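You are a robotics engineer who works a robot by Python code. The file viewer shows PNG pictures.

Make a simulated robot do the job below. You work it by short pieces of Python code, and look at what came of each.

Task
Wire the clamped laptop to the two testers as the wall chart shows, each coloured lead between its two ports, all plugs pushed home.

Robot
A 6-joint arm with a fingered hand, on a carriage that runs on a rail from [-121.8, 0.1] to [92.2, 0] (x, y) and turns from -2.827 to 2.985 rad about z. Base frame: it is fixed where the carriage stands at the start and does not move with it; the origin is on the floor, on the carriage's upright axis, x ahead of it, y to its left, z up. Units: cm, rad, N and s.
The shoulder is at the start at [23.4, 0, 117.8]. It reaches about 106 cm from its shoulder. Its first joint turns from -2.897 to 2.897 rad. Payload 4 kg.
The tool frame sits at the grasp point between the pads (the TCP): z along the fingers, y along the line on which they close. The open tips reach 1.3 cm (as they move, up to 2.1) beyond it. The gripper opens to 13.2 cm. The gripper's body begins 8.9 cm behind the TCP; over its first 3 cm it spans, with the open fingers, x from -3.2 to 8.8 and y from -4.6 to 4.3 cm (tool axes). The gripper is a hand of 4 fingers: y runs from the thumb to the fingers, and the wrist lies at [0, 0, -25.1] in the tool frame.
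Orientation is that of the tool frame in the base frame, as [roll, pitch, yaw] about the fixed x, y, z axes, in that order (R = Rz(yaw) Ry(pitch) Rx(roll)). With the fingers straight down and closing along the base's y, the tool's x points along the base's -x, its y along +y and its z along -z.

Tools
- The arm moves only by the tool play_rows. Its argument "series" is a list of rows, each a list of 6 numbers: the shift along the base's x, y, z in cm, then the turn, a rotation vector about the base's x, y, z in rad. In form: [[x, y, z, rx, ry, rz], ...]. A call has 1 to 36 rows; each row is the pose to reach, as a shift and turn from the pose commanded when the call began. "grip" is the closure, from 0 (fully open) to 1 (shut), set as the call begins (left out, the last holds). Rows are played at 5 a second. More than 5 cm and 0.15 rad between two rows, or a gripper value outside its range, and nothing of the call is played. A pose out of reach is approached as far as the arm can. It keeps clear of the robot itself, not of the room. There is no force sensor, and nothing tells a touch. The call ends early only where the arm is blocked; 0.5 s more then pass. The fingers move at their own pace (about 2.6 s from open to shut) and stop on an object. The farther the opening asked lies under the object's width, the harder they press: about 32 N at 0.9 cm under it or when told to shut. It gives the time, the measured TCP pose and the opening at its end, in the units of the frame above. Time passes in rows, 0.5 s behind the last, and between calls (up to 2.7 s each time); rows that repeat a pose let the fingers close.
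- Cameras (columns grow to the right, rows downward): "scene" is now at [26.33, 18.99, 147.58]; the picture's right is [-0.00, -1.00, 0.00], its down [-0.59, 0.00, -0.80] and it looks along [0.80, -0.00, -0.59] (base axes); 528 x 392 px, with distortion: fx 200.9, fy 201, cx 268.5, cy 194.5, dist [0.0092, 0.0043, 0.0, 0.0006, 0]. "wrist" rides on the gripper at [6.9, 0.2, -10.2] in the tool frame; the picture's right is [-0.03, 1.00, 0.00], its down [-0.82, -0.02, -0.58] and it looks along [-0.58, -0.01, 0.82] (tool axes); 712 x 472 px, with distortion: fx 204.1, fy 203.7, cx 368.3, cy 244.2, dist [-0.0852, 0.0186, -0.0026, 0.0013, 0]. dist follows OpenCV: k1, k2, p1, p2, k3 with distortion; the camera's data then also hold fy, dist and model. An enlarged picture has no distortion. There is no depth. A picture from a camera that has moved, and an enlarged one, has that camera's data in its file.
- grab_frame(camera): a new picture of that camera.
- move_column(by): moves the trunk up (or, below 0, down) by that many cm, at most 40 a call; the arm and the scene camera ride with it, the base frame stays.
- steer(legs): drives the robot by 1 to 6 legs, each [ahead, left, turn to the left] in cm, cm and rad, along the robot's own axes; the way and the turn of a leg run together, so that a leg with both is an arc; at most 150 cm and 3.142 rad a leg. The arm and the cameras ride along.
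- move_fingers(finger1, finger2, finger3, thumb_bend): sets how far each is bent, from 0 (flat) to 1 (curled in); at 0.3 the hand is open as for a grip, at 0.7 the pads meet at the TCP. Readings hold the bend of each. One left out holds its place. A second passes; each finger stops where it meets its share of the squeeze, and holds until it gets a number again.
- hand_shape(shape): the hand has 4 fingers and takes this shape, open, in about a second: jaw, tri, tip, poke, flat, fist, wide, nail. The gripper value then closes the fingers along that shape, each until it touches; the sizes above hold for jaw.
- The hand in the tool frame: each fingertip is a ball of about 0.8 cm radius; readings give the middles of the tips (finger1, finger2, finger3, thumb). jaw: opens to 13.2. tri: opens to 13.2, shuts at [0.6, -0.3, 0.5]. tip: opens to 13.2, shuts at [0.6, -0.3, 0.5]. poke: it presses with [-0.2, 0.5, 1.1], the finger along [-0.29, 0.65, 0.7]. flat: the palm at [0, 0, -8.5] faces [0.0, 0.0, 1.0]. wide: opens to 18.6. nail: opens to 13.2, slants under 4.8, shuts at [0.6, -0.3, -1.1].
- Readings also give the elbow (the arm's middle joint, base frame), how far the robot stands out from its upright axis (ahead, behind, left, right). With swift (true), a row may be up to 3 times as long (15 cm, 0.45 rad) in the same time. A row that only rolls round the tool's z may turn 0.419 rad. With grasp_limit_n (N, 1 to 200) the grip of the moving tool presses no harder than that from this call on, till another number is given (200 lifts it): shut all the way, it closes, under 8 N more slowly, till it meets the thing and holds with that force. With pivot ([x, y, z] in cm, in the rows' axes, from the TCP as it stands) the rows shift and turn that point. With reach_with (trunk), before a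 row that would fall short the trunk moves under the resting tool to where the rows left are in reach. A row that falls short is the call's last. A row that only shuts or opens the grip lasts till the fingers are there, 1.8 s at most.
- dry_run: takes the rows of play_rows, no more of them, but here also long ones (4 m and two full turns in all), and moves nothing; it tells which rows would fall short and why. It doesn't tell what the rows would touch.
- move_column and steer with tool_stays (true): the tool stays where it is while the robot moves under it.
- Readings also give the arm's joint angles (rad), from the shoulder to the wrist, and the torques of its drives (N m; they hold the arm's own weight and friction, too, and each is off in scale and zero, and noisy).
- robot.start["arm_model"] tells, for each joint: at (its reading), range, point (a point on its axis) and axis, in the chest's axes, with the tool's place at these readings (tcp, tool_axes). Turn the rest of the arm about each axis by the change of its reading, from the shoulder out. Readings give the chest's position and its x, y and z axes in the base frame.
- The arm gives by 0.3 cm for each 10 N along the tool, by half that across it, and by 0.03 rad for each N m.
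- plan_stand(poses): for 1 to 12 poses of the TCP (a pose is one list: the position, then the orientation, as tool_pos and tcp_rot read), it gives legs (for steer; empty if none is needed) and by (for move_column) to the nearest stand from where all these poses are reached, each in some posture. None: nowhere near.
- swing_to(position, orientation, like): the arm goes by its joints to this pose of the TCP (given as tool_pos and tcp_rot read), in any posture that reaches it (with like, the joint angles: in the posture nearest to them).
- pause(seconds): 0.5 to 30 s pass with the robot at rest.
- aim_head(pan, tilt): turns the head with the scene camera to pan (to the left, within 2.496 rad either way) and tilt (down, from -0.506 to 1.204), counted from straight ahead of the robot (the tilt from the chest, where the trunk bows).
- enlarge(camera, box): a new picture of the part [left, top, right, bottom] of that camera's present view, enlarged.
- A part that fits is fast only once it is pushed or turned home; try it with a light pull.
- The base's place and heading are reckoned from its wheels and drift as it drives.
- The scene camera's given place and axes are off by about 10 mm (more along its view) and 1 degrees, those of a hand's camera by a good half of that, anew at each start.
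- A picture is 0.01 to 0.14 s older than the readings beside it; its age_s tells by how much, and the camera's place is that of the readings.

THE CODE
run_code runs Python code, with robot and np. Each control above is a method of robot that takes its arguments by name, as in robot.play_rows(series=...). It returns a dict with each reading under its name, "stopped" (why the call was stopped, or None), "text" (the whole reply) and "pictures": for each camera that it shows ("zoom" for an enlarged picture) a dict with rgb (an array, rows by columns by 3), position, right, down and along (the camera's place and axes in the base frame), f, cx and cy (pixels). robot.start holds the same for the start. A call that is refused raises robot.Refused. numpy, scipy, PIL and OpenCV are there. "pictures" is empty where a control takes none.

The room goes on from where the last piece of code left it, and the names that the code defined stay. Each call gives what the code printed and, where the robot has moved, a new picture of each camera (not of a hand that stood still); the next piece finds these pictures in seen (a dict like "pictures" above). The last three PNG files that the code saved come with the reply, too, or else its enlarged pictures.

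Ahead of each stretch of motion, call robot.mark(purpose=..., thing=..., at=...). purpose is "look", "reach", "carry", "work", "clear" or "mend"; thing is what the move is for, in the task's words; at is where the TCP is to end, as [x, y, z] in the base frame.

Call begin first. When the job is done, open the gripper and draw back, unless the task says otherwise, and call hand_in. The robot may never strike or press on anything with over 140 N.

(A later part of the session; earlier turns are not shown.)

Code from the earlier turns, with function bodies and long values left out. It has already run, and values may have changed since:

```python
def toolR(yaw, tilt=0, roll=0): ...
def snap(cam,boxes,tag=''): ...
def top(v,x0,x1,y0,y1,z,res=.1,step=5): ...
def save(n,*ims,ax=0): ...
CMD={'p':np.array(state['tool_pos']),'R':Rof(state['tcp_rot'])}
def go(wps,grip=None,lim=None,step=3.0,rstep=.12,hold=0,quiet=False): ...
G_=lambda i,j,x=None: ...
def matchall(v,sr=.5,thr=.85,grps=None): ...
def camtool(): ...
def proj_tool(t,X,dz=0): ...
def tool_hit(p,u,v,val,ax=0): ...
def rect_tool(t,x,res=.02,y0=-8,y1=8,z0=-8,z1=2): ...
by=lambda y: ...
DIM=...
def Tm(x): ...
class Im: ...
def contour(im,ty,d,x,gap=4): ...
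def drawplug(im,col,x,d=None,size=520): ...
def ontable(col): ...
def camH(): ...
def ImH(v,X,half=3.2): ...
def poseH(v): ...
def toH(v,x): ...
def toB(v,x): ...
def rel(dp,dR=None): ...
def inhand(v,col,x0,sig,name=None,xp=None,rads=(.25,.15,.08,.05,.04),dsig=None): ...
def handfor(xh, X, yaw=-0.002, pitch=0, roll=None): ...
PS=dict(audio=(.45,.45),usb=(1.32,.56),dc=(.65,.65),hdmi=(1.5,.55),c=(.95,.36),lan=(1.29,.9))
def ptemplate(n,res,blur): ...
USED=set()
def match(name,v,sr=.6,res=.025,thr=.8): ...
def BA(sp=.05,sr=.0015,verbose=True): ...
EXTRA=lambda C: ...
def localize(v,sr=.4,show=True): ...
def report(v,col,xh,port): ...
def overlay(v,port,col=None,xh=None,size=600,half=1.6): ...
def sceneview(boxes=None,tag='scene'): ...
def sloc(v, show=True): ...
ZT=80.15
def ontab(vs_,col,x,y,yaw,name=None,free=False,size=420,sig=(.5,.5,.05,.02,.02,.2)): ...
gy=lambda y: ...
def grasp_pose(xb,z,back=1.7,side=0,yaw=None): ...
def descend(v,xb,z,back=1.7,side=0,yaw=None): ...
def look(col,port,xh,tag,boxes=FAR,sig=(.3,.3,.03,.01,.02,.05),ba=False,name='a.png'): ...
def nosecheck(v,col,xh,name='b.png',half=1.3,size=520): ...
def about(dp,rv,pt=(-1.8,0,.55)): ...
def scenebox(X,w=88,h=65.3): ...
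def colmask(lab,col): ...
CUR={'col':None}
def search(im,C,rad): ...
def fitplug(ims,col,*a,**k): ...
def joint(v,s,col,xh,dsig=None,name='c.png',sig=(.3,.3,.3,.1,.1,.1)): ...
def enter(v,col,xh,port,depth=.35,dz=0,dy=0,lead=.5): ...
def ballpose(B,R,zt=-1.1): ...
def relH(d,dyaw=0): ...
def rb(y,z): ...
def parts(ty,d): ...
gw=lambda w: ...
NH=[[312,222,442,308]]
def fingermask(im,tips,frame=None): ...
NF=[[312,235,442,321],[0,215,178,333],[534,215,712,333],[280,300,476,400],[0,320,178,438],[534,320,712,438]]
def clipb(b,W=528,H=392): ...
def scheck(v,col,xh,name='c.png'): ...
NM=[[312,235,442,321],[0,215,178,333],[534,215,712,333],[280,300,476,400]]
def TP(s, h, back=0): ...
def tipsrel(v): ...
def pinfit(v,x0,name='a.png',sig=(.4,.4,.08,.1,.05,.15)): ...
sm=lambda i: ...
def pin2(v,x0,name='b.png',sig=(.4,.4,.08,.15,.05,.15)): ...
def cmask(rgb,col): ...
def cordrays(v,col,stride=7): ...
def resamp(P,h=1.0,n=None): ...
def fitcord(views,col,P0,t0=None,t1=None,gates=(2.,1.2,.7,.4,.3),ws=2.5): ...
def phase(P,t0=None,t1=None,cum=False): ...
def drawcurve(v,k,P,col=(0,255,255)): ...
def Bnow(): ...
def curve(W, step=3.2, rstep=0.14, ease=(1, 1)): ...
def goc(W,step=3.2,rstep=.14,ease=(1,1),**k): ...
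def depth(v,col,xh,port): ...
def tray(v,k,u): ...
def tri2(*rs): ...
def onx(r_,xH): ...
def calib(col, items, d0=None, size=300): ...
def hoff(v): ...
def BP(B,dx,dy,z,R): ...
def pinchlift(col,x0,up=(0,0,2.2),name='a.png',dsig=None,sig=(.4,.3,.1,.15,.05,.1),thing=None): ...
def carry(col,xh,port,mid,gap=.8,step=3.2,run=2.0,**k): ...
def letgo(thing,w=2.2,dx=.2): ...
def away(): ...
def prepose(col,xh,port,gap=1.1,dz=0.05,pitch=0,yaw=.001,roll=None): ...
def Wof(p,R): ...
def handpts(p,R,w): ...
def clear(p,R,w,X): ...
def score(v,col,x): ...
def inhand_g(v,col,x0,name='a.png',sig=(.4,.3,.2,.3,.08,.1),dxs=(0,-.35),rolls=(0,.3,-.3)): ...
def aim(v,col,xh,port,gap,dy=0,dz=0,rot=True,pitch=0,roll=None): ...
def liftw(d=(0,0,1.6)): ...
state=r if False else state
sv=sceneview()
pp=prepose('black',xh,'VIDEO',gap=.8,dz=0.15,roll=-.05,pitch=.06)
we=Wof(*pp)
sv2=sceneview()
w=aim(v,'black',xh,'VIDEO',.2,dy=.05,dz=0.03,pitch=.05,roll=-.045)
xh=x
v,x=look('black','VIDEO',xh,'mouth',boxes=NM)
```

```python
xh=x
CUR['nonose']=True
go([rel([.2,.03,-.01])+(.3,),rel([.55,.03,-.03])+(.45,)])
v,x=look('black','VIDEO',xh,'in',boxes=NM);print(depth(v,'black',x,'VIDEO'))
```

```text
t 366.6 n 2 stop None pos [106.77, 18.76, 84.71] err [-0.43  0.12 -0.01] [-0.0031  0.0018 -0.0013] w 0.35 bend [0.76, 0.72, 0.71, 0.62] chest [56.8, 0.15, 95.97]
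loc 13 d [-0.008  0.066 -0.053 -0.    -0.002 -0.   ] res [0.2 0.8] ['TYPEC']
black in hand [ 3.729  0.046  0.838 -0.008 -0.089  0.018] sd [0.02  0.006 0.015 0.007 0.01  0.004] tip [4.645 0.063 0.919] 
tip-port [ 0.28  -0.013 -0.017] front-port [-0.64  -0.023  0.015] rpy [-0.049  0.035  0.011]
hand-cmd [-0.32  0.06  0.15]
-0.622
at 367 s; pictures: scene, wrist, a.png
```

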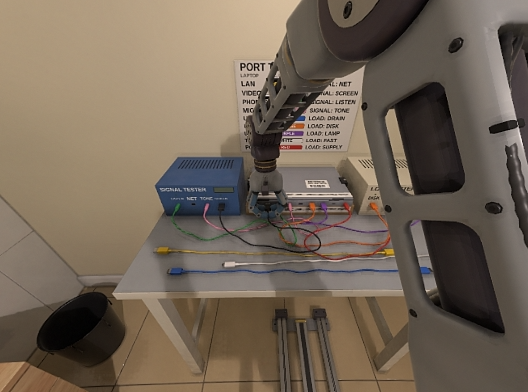

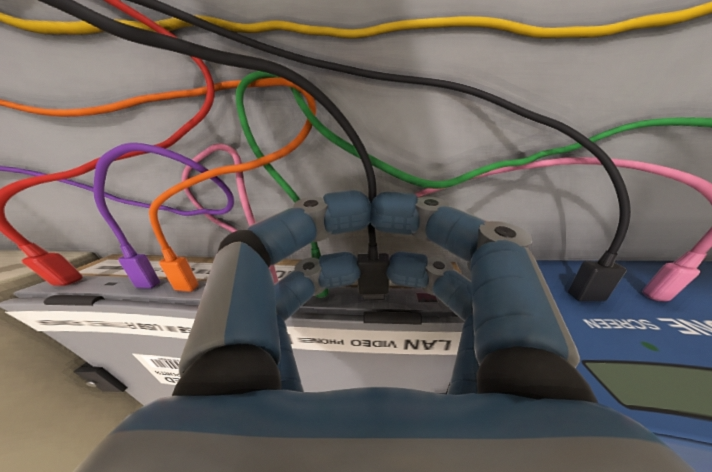

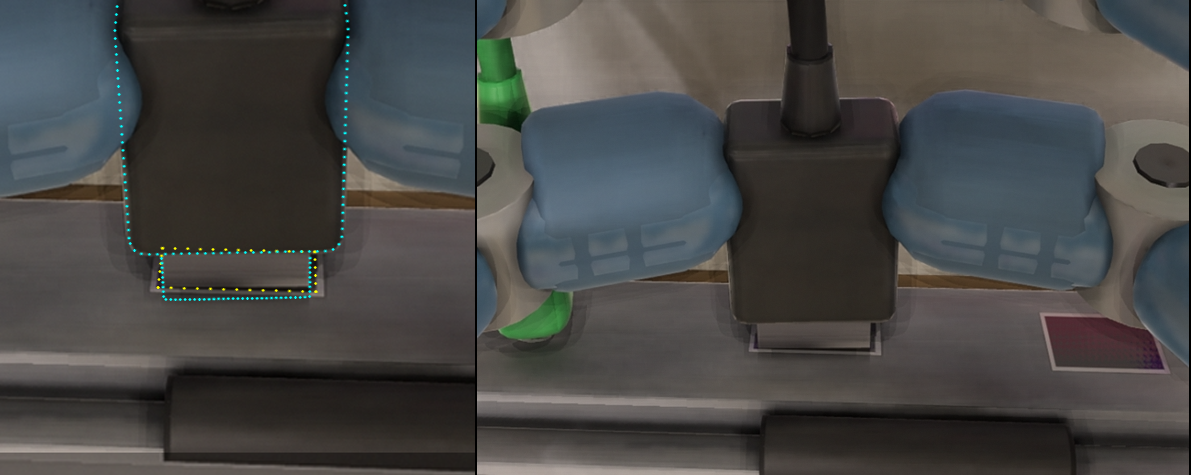

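```python
xh=x
go([rel([.6,0,-.02])+(.35,),rel([1.12,0,-.04])+(.35,)],grip=1.0,lim=32,hold=1)
v,x=look('black','VIDEO',xh,'push',boxes=NM);print(depth(v,'black',xh,'VIDEO'),depth(v,'black',x,'VIDEO'))
```

```text
t 367.7 n 5 stop None pos [107.55, 18.7, 84.84] err [-0.77  0.06  0.16] [-0.0051  0.0058 -0.002 ] w 0.25 bend [0.76, 0.72, 0.72, 0.62] chest [56.77, 0.15, 95.98]
loc 16 d [-0.037 -0.056 -0.049 -0.001 -0.     0.001] res [0.4 0.8] ['TYPEC']
black in hand [ 3.592  0.02   0.851 -0.007 -0.08   0.004] sd [0.021 0.007 0.017 0.008 0.011 0.005] tip [4.509 0.024 0.924] 
tip-port [ 0.886 -0.045  0.039] front-port [-0.033 -0.04   0.081] rpy [-0.052  0.046 -0.006]
hand-cmd [-0.7   0.07  0.23]
0.156 0.056
at 368 s; pictures: scene, wrist, a.png
```

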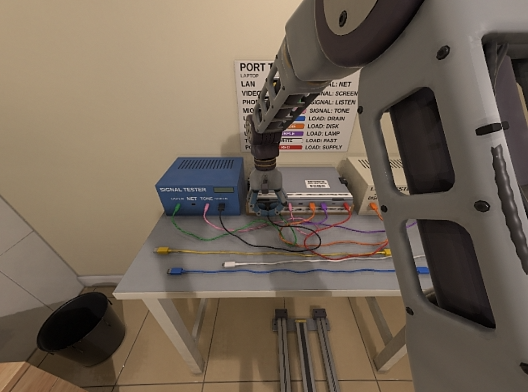

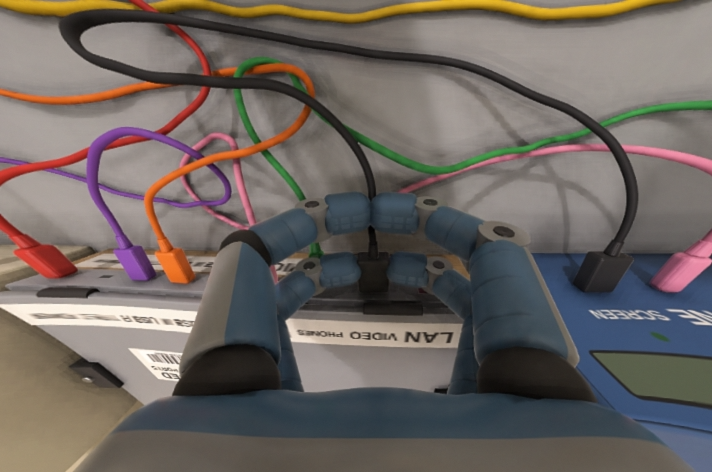

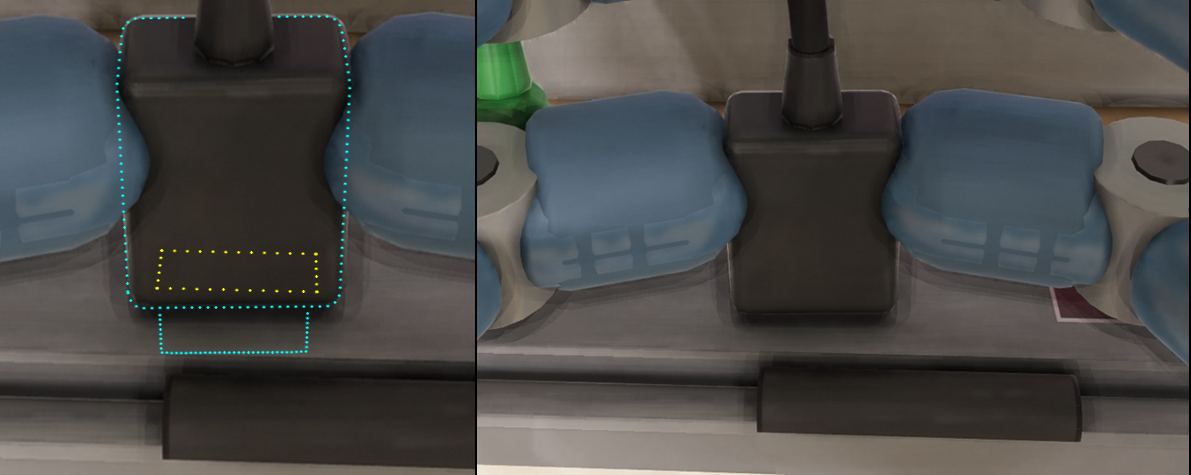

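```python
xh=x
go([rel([-1.0,0,-.05])+(.5,)])
v,x=look('black','VIDEO',xh,'pull',boxes=NM);print(depth(v,'black',x,'VIDEO'))
sv2=sceneview();sloc(sv2)
save('b.png',top(sv2,84,112,-20,58,ZT+.3,res=.07))
```

```text
t 368.8 n 3 stop None pos [107.46, 18.73, 84.84] err [0.14 0.09 0.21] [-0.0012 -0.0043 -0.0005] w 0.25 bend [0.76, 0.72, 0.72, 0.62] chest [56.84, 0.1, 95.96]
loc 16 d [ 0.003  0.163 -0.031 -0.001 -0.    -0.001] res [0.4 0.9] ['TYPEC']
black in hand [ 3.7    0.043  0.822 -0.014 -0.061 -0.   ] sd [0.025 0.007 0.017 0.007 0.011 0.005] tip [4.618 0.043 0.878] 
tip-port [ 0.847 -0.046  0.013] front-port [-0.071 -0.041  0.065] rpy [-0.056  0.056 -0.006]
hand-cmd [0.17 0.03 0.28]
-0.0
loc 48 d [ 0.015 -0.006 -0.005 -0.    -0.     0.   ] res [0.2 0.7] ['NET', 'USBL', 'TYPEC']
at 369 s; pictures: scene, wrist, a.png, b.png
```

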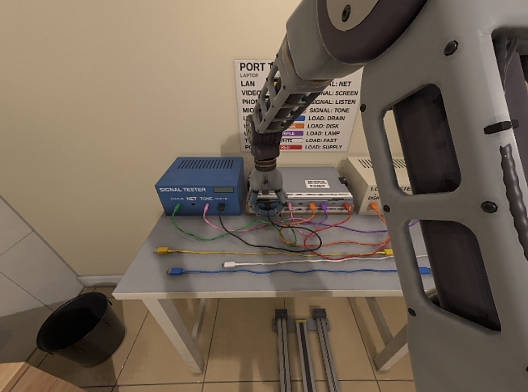

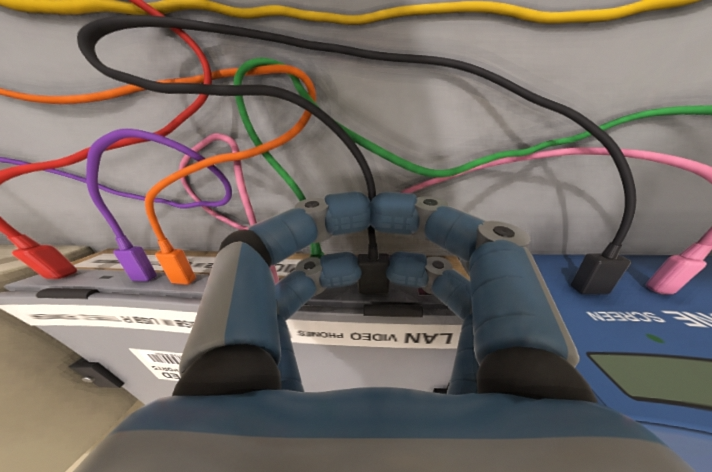

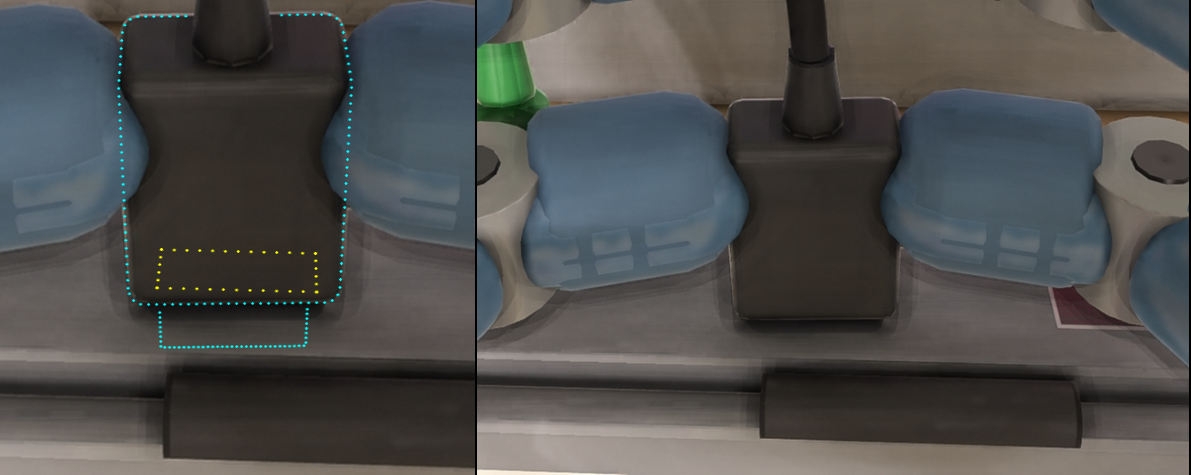

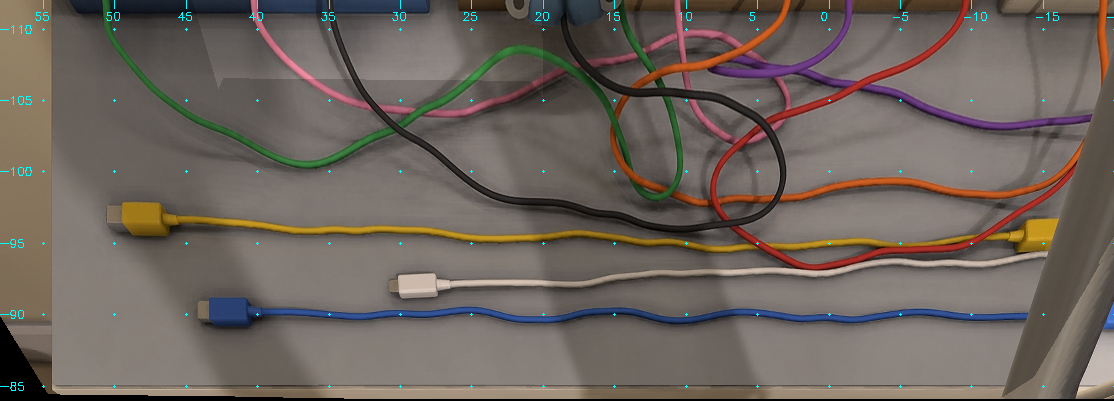

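```python
USED.add('VIDEO');CUR['nonose']=False;CUR['col']='yellow'
xy=ontab([sv2],'yellow',96.55,47.7,1.55,name=None)
letgo('black lead plug in VIDEO',2.35,dx=.15)
B=xy[:2]-1.95*np.array([np.cos(xy[5]),np.sin(xy[5])])
robot.mark(purpose='reach',thing='yellow lead, left plug',at=[B[0],B[1]-1.8,80])
goc(away()+[[105,22,90.3,.25,0,0],[100,34,90.5,.95,0,0],[96.9,44.5,88,1.45,0,0],[B[0],B[1],84.0,xy[5],0,0]],step=4.2,grip=gw(2.0))
v=snap('wrist',[[320,195,450,281],[290,130,468,248],[0,150,178,268],[0,268,178,386],[150,300,346,430]],'yellow L hover');localize(v)
xy=ontab([v,sv2],'yellow',96.55,47.7,1.55,name='a.png',free=True);o=hoff(v);print(o,state['width'])
save('b.png',v['tiles'][0]['rgb'])
```

```text
yellow front [96.46  48.926 80.765  0.003  0.008  1.558] sd [0.04 0.03 0.05 0.02 0.01 0.01] 
t 370.2 n 3 stop None pos [107.3, 18.86, 84.74] err [-0.17  0.22  0.11] [-0.0002 -0.0013 -0.0007] w 2.39 bend [0.68, 0.68, 0.7, 0.53] chest [56.8, 0.12, 95.96]
t 373.8 n 15 stop None pos [96.1, 44.98, 82.64] err [-0.31 -0.2  -0.26] [-0.003   0.0006 -0.0033] w 2.01 bend [0.7, 0.7, 0.7, 0.54] chest [56.81, 0.11, 95.96]
loc 4 d [-0.029 -0.009  0.047  0.003 -0.    -0.001] res [0.7 3.3] ['NET']
yellow front [96.537 49.035 80.67   0.001 -0.002  1.553] sd [0.   0.01 0.01 0.01 0.01 0.  ] [2.69  1.505 1.314 0.211 1.216 1.173 0.799]
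[0.24570091 0.04120568 0.        ] 2.01
at 374 s; pictures: scene, wrist, a.png, b.png
```

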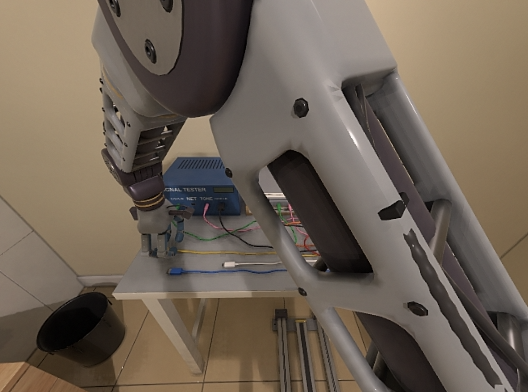

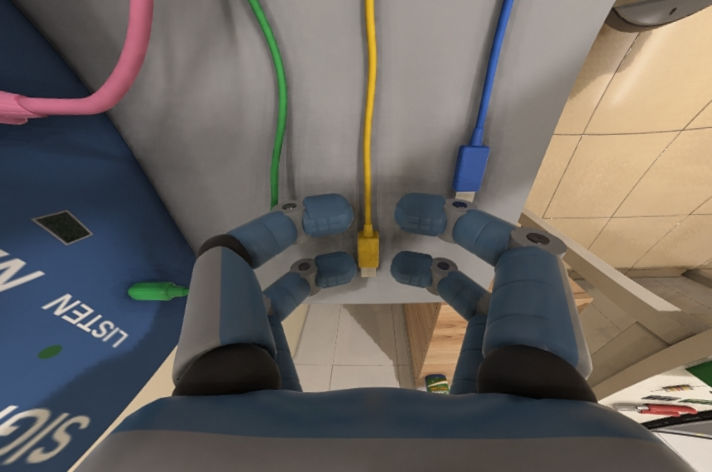

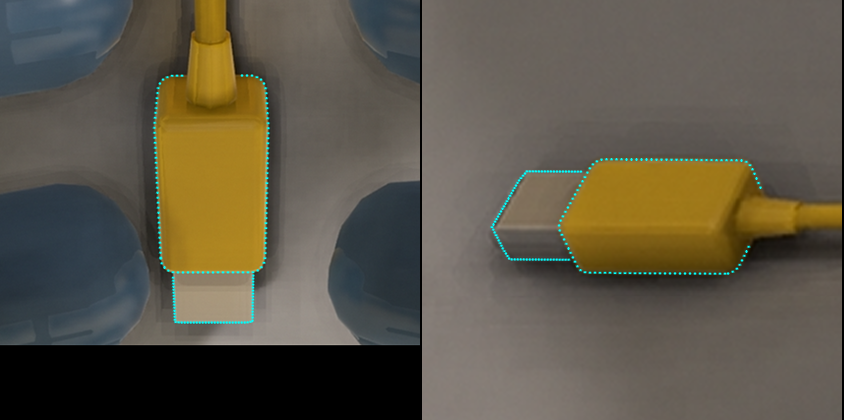

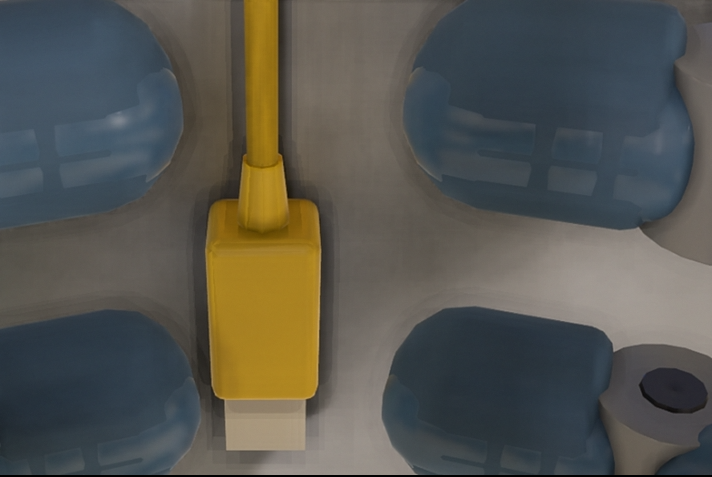

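```python
print(DIM,PS)
def fitfree(vs_,col,x0,sig,dsig,rads=(.2,.12,.08,.05,.04)):
    c=np.array(x0[:3])-.8*np.array([np.cos(x0[5]),np.sin(x0[5]),0])
    ims=[Im(v_,c,half=3.0) for v_ in vs_]
    xx,dd,sd=fitplug(ims,col,np.array(x0,float),sig,dsig,rads=rads);print(xx.round(3),dd.round(3),sd.round(3));return xx,dd,ims
ds=[.1,.1,.1,.05,.1,.05,.05]
out=[]
for s_ in (sv,sv2):
    xx,dd,ims=fitfree([s_],'yellow',[96.46,48.93,80.78,0,0,1.555],(.3,.3,.02,.003,.003,.05),ds);out.append(drawplug(ims[0],'yellow',xx,dd,420))
xx,dd,ims=fitfree([sv],'yellow',[95.25,-15.93,80.78,0,0,-1.54],(.3,.3,.02,.003,.003,.05),ds);out.append(drawplug(ims[0],'yellow',xx,dd,420))
save('a.png',*out,ax=1)
xx,dd,ims=fitfree([v],'yellow',[96.54,49.0,80.78,0,0,1.555],(.3,.3,.005,.003,.003,.05),ds)
```

```text
{'audio': [2.66, 1.0, 1.0, 0.35, 1.38, 0.33, 0.33], 'usb': [2.605, 1.58, 0.975, 0.2, 0.9, 1.19, 0.45], 'c': [2.6, 1.3, 0.65, 0.14, 0.66, 0.83, 0.25], 'dc': [2.63, 1.195, 1.095, 0.3, 0.91, 0.54, 0.54], 'lan': [2.6, 1.55, 1.25, 0.17, 1.2, 1.17, 0.8], 'hdmi': [2.61, 1.955, 1.08, 0.15, 0.92, 1.4, 0.445]} {'audio': (0.45, 0.45), 'usb': (1.32, 0.56), 'dc': (0.65, 0.65), 'hdmi': (1.5, 0.55), 'c': (0.95, 0.36), 'lan': (1.29, 0.9)}
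[96.442 48.942 80.78  -0.    -0.     1.553] [2.659 1.48  1.276 0.174 1.169 1.169 0.797] [0.017 0.019 0.02  0.003 0.003 0.004 0.028 0.031 0.03  0.042 0.019 0.024 0.03 ]
[96.441 48.94  80.78  -0.    -0.     1.553] [2.658 1.48  1.277 0.174 1.171 1.167 0.795] [0.017 0.019 0.02  0.003 0.003 0.004 0.028 0.031 0.03  0.042 0.021 0.032 0.039]
[ 95.337 -15.862  80.78   -0.     -0.     -1.539] [2.628 1.478 1.276 0.173 1.197 1.17  0.8  ] [0.017 0.022 0.02  0.003 0.003 0.004 0.057 0.028 0.032 0.041 0.023 0.03  0.039]
[96.535 48.938 80.78  -0.    -0.     1.552] [2.657 1.492 1.311 0.205 1.208 1.163 0.8  ] [0.002 0.024 0.005 0.003 0.003 0.001 0.04  0.005 0.051 0.017 0.033 0.006 0.049]
at 374 s; pictures: a.png
```

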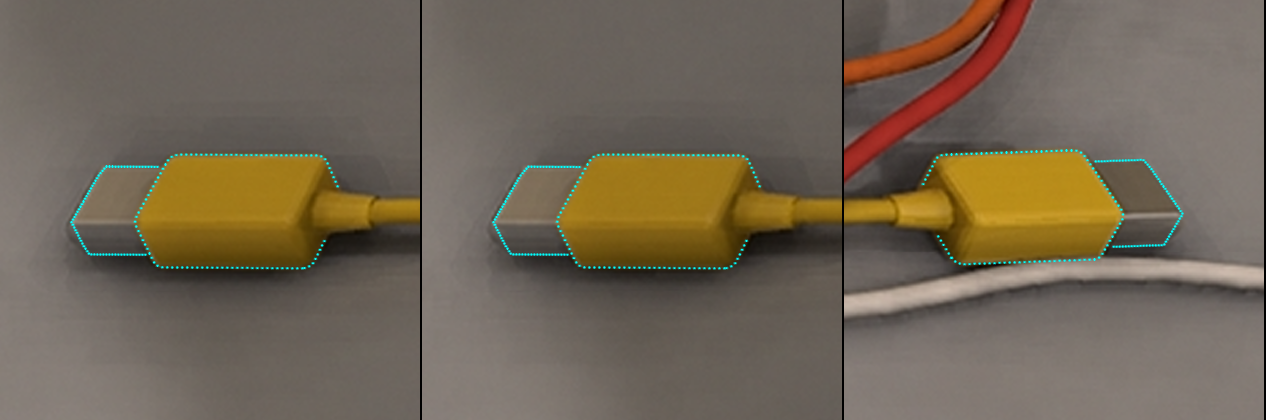

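```python
DIM['lan']=[2.63,1.495,1.295,.2,1.2,1.165,.8]
fr=np.array([96.535,48.93]);B=fr-1.95*np.array([np.cos(1.552),np.sin(1.552)]);R_=toolR(1.552,0,0)
go([BP(B+o[:2],-.05,0,82.4,R_)+(1.8,),BP(B+o[:2],-.05,0,81.1,R_)+(.9,)])
go([rel([0,0,0])],grip=1.0,lim=18,hold=3)
v=snap('wrist',NH,'yellow L held');xh=inhand_g(v,'yellow',[3.75,0,.8,0,0,0])
```

```text
t 374.8 n 3 stop None pos [96.53, 45.16, 79.87] err [-0.13 -0.06 -0.13] [-0.001   0.0006  0.0006] w 2.01 bend [0.7, 0.7, 0.7, 0.54] chest [56.81, 0.11, 95.96]
t 376.8 n 4 stop None pos [96.53, 45.16, 79.85] err [-0.13 -0.06 -0.15] [-0.001   0.0006  0.0006] w 0.13 bend [0.75, 0.73, 0.72, 0.62] chest [56.81, 0.11, 95.96]
yellow in hand [ 3.641 -0.032  0.943 -0.001 -0.071  0.007] sd [0.019 0.003 0.016 0.007 0.004 0.002] scores [0.84, 0.84, 0.84, 0.84, 0.84, 0.83]
at 377 s; pictures: scene, wrist, a.png
```

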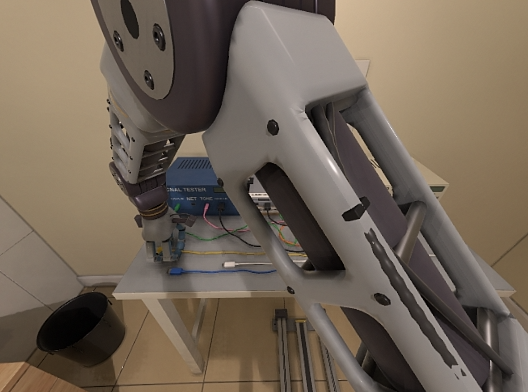

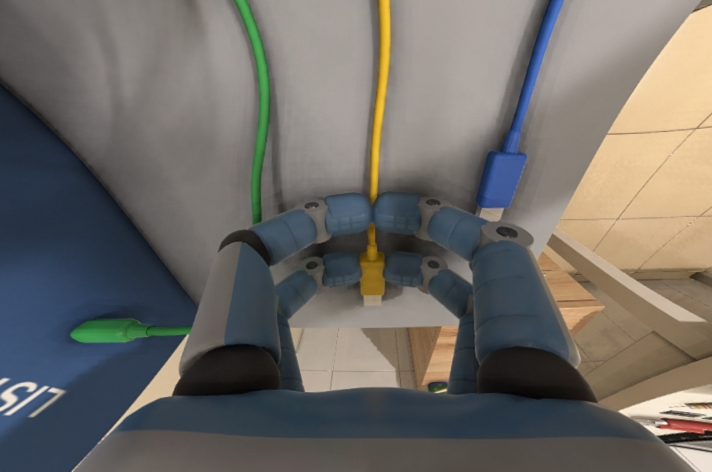

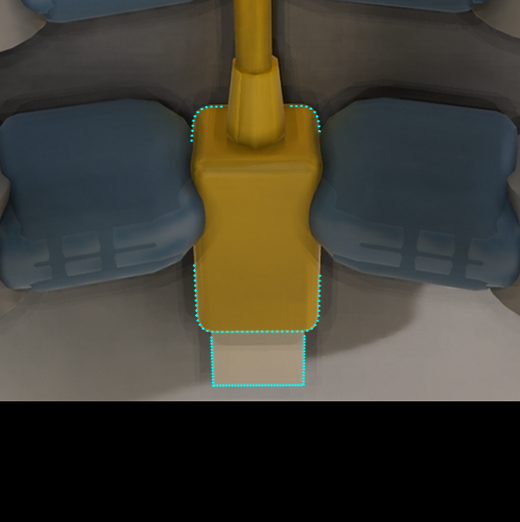

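```python
pp=prepose('yellow',xh,'NET',gap=.8,dz=0.08,roll=0,pitch=-.025);we=Wof(*pp);print(np.round(we,2))
robot.mark(purpose='carry',thing='yellow lead plug to NET',at=pp[0].tolist())
lift,w1=liftw()
go(lift+curve([w1,[97.3,46.3,86,1.3,0,0],[100.5,44.3,88.5,.7,0,0],[we[0]-2.4,we[1]+.2,we[2]+1.6,.12,*we[4:]],we],step=3.2,ease=(0,1)),rstep=.149)
v,x=look('yellow','NET',xh,'pre',boxes=NF)
```

```text
[107.52  42.82  85.5   -0.01  -0.05   0.  ]
t 380.5 n 15 stop None pos [105.64, 43.07, 84.6] err [-0.03  0.24  0.12] [-0.0037 -0.0026  0.0027] w 0.11 bend [0.75, 0.73, 0.72, 0.62] chest [56.81, 0.11, 95.96]
loc 17 d [ 0.072 -0.018  0.058  0.001 -0.001 -0.001] res [0.7 1.5] ['LAN']
yellow in hand [ 3.652 -0.029  0.934 -0.002 -0.069  0.003] sd [0.018 0.002 0.015 0.006 0.004 0.002] tip [ 4.849 -0.025  1.017] 
tip-port [-0.833  0.115  0.177] front-port [-2.033  0.118  0.143] rpy [-0.003 -0.029 -0.002]
hand-cmd [-0.04  0.11  0.08]
at 380 s; pictures: scene, wrist, a.png
```

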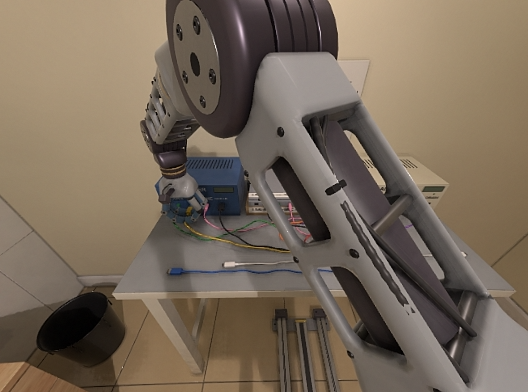

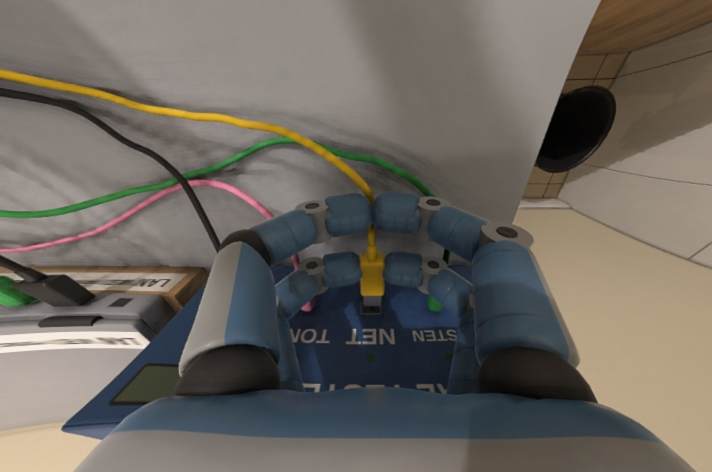

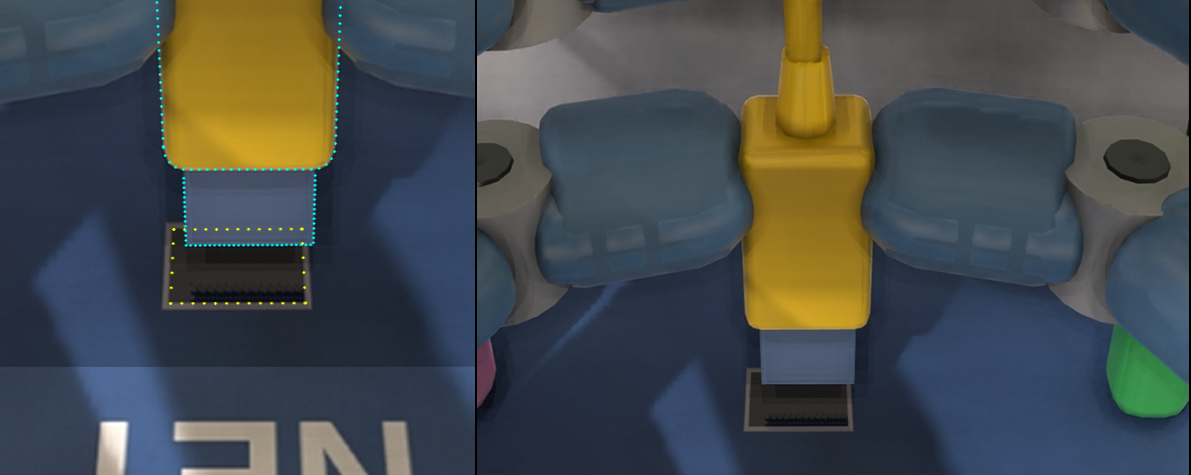

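```python
xh=x
robot.mark(purpose='work',thing='yellow lead plug into NET',at=(CMD['p']+[2.05,-.1,-.15]).tolist())
w=aim(v,'yellow',xh,'NET',.16,dy=.02,dz=0.0,pitch=-.025,roll=0); print(w[0]-CMD['p'])
go([w+(.4,)])
v,x=look('yellow','NET',xh,'mouth',boxes=NM)
```

```text
[ 0.66988029 -0.10933195 -0.15841138]
t 381.2 n 2 stop None pos [106.24, 42.67, 84.35] err [-0.1  -0.05  0.03] [-0.0062  0.0016 -0.0026] w 0.11 bend [0.75, 0.73, 0.72, 0.62] chest [56.81, 0.11, 95.96]
loc 9 d [-0.027 -0.021  0.046  0.001  0.     0.   ] res [0.5 0.9] ['LAN']
yellow in hand [ 3.658 -0.03   0.93  -0.002 -0.068  0.003] sd [0.019 0.003 0.016 0.006 0.003 0.002] tip [ 4.856 -0.026  1.011] 
tip-port [-0.165 -0.094 -0.001] front-port [-1.365 -0.091 -0.023] rpy [-0.002 -0.019 -0.002]
hand-cmd [-0.05  0.01  0.11]
at 381 s; pictures: scene, wrist, a.png
```

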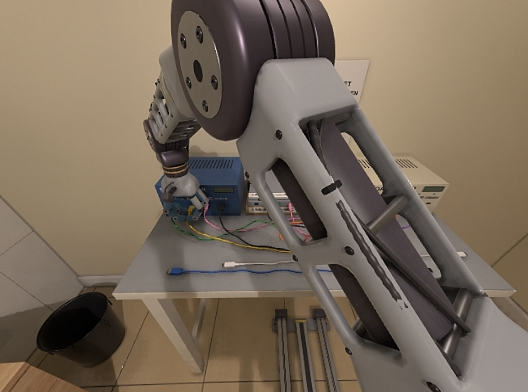

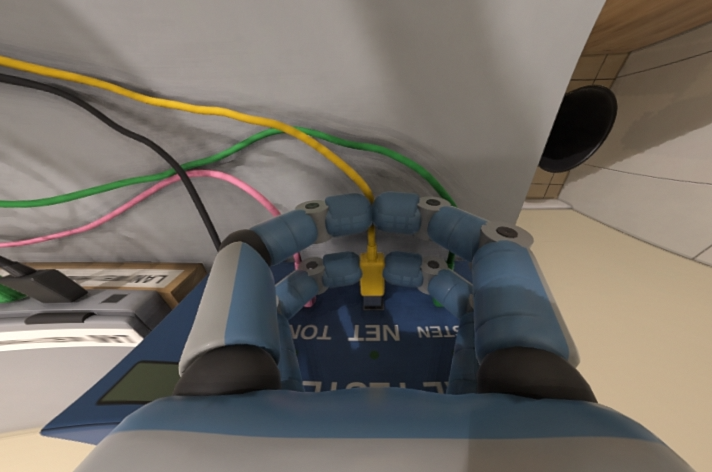

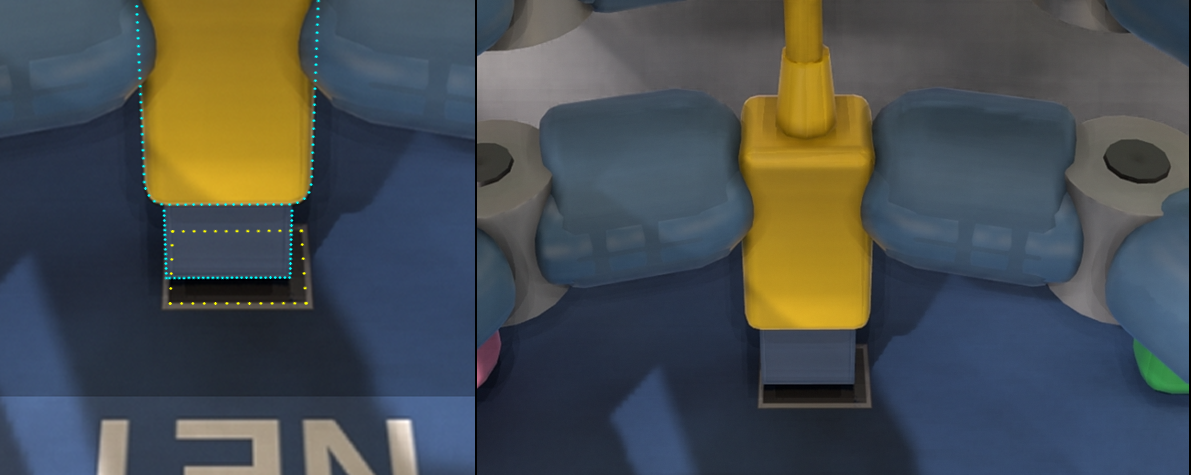

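```python
xh=x
CUR['nonose']=True
go([rel([.1,.09,0.01])+(.3,),rel([.35,.09,0.01])+(.3,),rel([.72,.09,.0])+(.45,)])
v,x=look('yellow','NET',xh,'in',boxes=NM);print(depth(v,'yellow',x,'NET'))
```

```text
t 382.1 n 3 stop None pos [106.96, 42.86, 84.41] err [-0.1   0.05  0.09] [ 0.003   0.0006 -0.    ] w 0.11 bend [0.75, 0.73, 0.72, 0.62] chest [56.79, 0.11, 95.96]
loc 8 d [-0.02  -0.028 -0.071  0.    -0.001  0.   ] res [0.4 1.2] ['LAN']
yellow in hand [ 3.675 -0.047  0.932 -0.002 -0.067 -0.002] sd [0.024 0.006 0.021 0.008 0.019 0.005] tip [ 4.872 -0.049  1.012] 
tip-port [ 0.438 -0.002  0.039] front-port [-0.762  0.006  0.016] rpy [ 0.005 -0.019 -0.007]
hand-cmd [-0.19  0.04  0.14]
-0.744
at 382 s; pictures: scene, wrist, a.png
```

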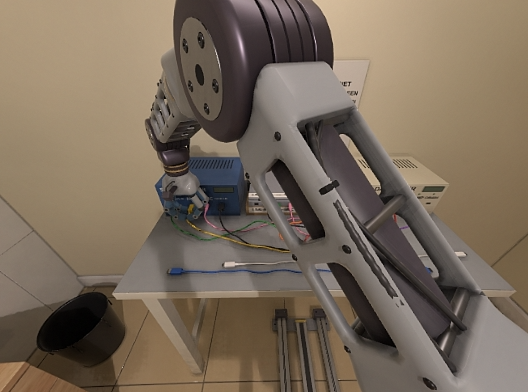

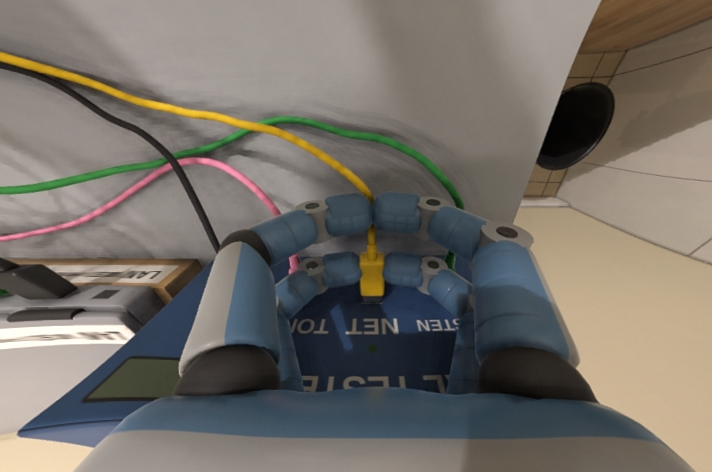

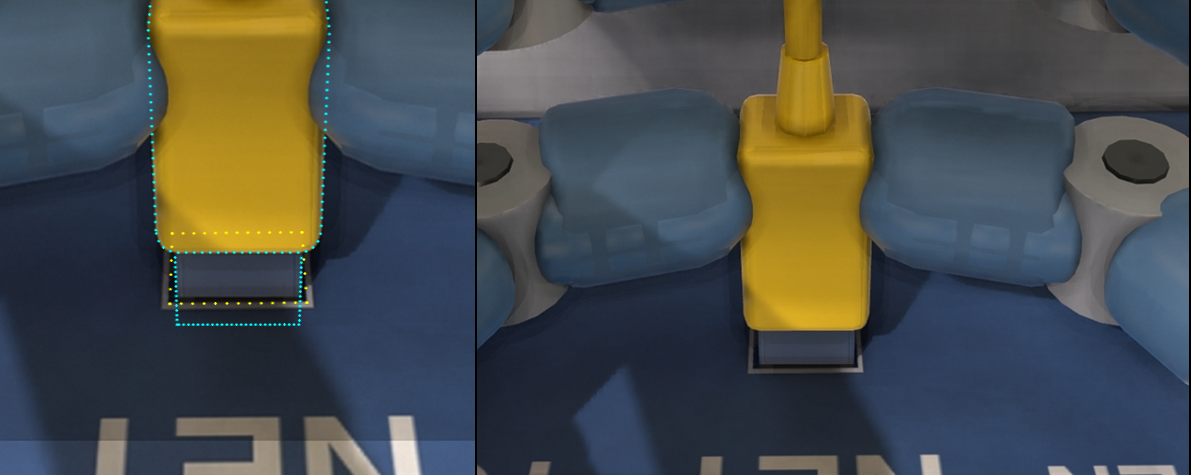

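```python
xh=x
w_=np.array(Wof(CMD['p'],CMD['R']));print(w_.round(3))
go([ballpose(w_[:3]+[.7,0,0],toolR(w_[3],w_[4]+.005,w_[5]))+(.38,),ballpose(w_[:3]+[1.38,0,0],toolR(w_[3],w_[4]+.01,w_[5]))+(.35,)],grip=1.0,lim=32,hold=1)
v,x=look('yellow','NET',xh,'push',boxes=NM);print(depth(v,'yellow',xh,'NET'),depth(v,'yellow',x,'NET'))
```

```text
[108.912  42.802  85.33   -0.003  -0.049   0.004]
t 383.2 n 5 stop None pos [107.71, 42.99, 84.54] err [-0.74  0.18  0.24] [ 0.004   0.0016 -0.002 ] w 0.06 bend [0.75, 0.73, 0.72, 0.62] chest [56.71, 0.07, 96.03]
loc 9 d [ 0.002  0.054 -0.038 -0.001 -0.    -0.001] res [0.6 1.9] ['LAN']
yellow in hand [ 3.547 -0.13   0.972 -0.003 -0.096 -0.002] sd [0.019 0.006 0.014 0.008 0.014 0.004] tip [ 4.741 -0.133  1.087] 
tip-port [ 1.107 -0.016  0.169] front-port [-0.091 -0.008  0.1  ] rpy [ 0.006 -0.057 -0.007]
hand-cmd [-0.77  0.11  0.17]
0.098 0.019
at 383 s; pictures: scene, wrist, a.png
```

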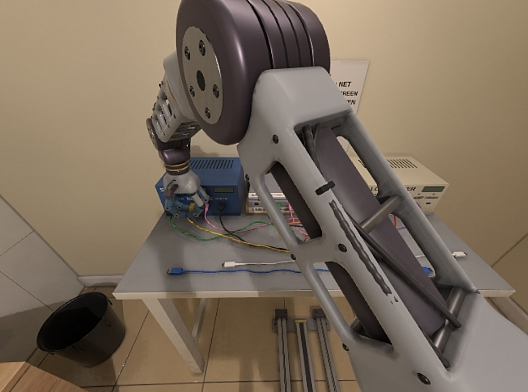

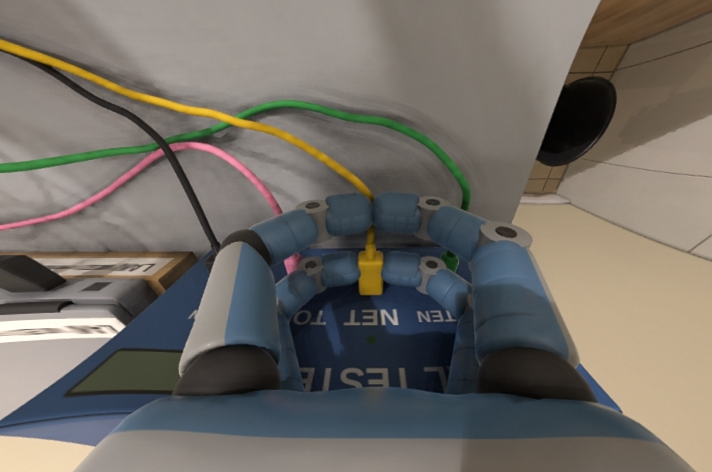

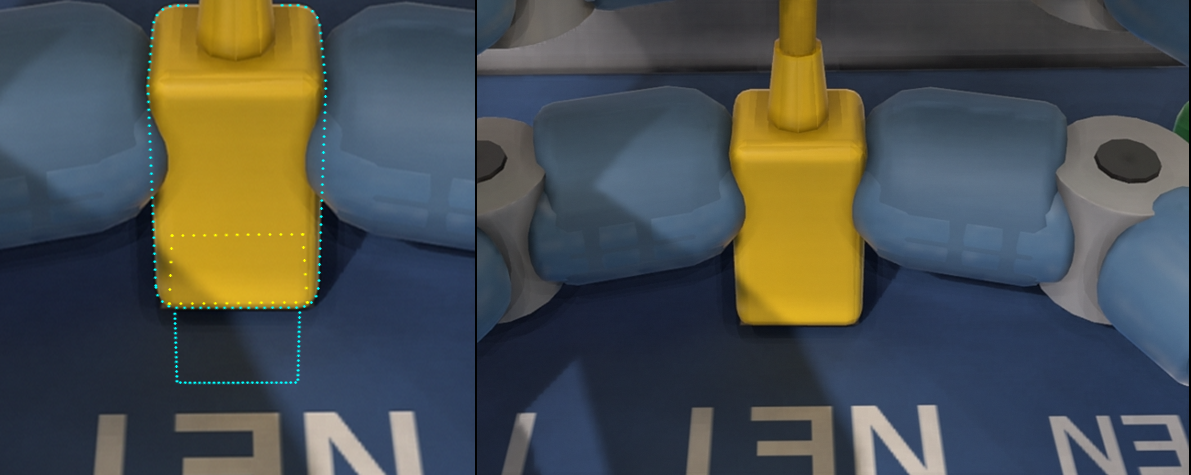

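```python
xh=x
go([rel([-1.05,0,0])+(.55,)])
v,x=look('yellow','NET',xh,'pull',boxes=NM);print(depth(v,'yellow',x,'NET'))
sv2=sceneview();sloc(sv2)
save('b.png',top(sv2,84,112,-20,58,ZT+.3,res=.07))
```

```text
t 384.0 n 2 stop None pos [107.61, 42.85, 84.46] err [0.21 0.04 0.16] [ 0.0059 -0.0055 -0.0011] w 0.05 bend [0.75, 0.73, 0.72, 0.62] chest [56.83, 0.01, 96.08]
loc 9 d [ 0.025 -0.011 -0.039  0.     0.    -0.   ] res [0.5 2.2] ['LAN']
yellow in hand [ 3.574 -0.071  0.958 -0.003 -0.103  0.005] sd [0.02  0.007 0.013 0.008 0.013 0.004] tip [ 4.768 -0.065  1.082] 
tip-port [ 1.105 -0.008  0.202] front-port [-0.093 -0.008  0.119] rpy [ 0.008 -0.069  0.001]
hand-cmd [0.25 0.05 0.19]
0.039
loc 25 d [ 0.016 -0.003 -0.001 -0.    -0.    -0.   ] res [0.2 0.6] ['LAN', 'DRAIN']
at 384 s; pictures: scene, wrist, a.png, b.png
```

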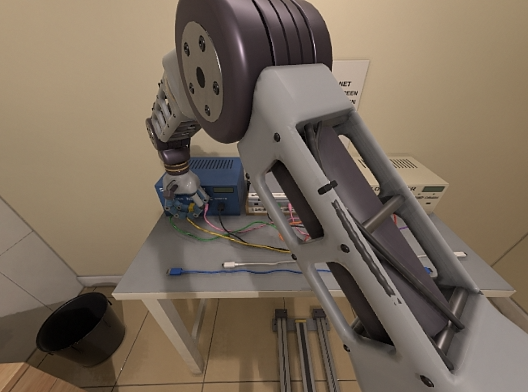

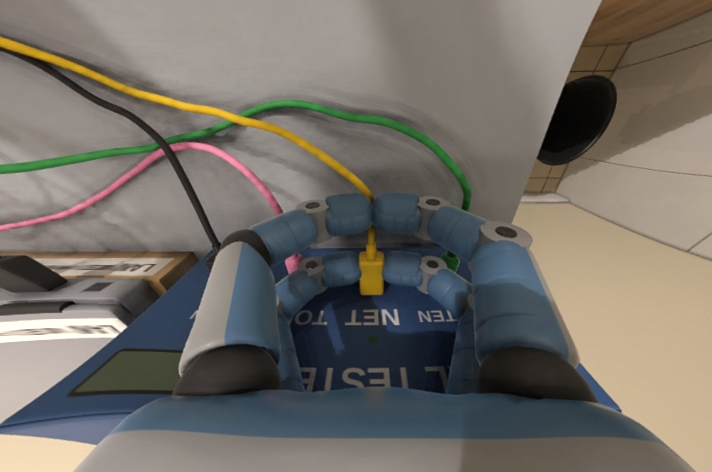

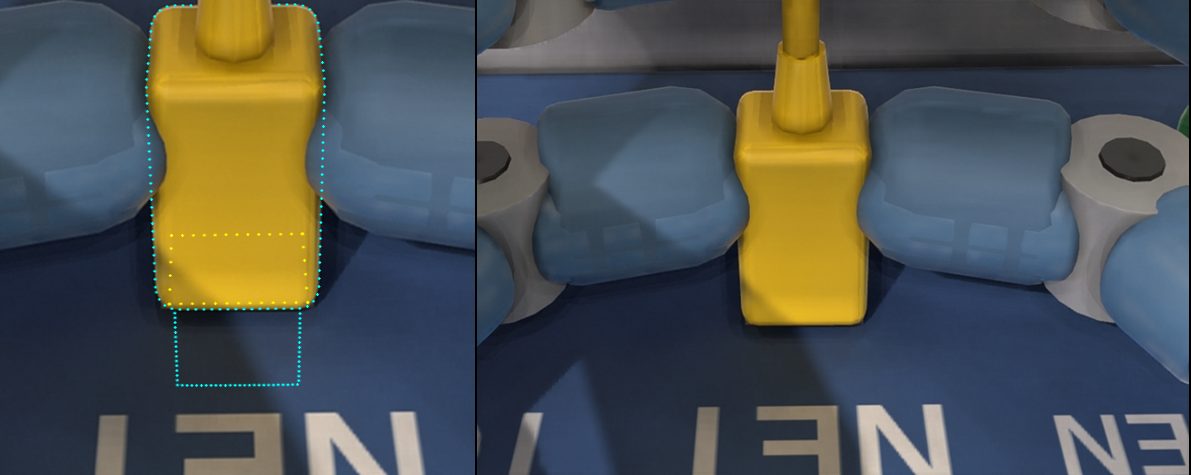

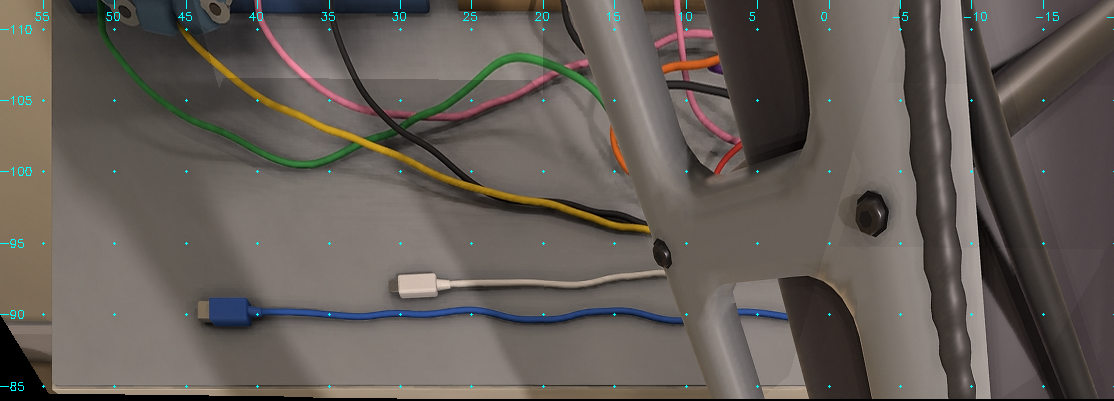

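```python
USED.add('NET');CUR['nonose']=False
letgo('yellow lead plug in NET',1.95,dx=.2)
robot.mark(purpose='reach',thing='yellow lead, right plug',at=[95.3,-11,80])
goc(away()+[[105,39,90.5,-.15,0,0],[99,20,92,-.8,0,0],[95.7,-3,91,-1.42,0,0],[95.3,-12,87.5,-1.54,0,0]],step=4.4)
v=snap('wrist',[[320,195,450,281],[290,130,468,248],[290,20,468,138],[534,150,712,268],[534,268,712,386],[400,300,596,430]],'yellow R hover');localize(v)
sv=sceneview();sloc(sv)
save('a.png',top(v,88,104,-22,2,ZT+.3,res=.03,step=1))
save('b.png',top(sv,84,112,-38,54,ZT+.3,res=.07))
```

```text
t 385.1 n 3 stop None pos [107.59, 42.8, 84.41] err [-0.01 -0.01  0.11] [ 0.003  -0.0024 -0.001 ] w 1.8 bend [0.7, 0.72, 0.71, 0.54] chest [56.79, 0.02, 96.08]
t 389.0 n 16 stop None pos [94.88, -10.1, 86.48] err [-0.36  0.1   0.08] [-0.001  -0.0006  0.0014] w 2.1 bend [0.7, 0.69, 0.7, 0.55] chest [56.8, 0.03, 96.08]
loc 4 d [ 0.055 -0.033  0.118  0.001 -0.001 -0.001] res [0.6 0.9] []
loc 62 d [ 0.021 -0.004 -0.004 -0.    -0.    -0.   ] res [0.2 0.5] ['LAN', 'USBL', 'TYPEC', 'DRAIN']
at 389 s; pictures: scene, wrist, a.png, b.png
```

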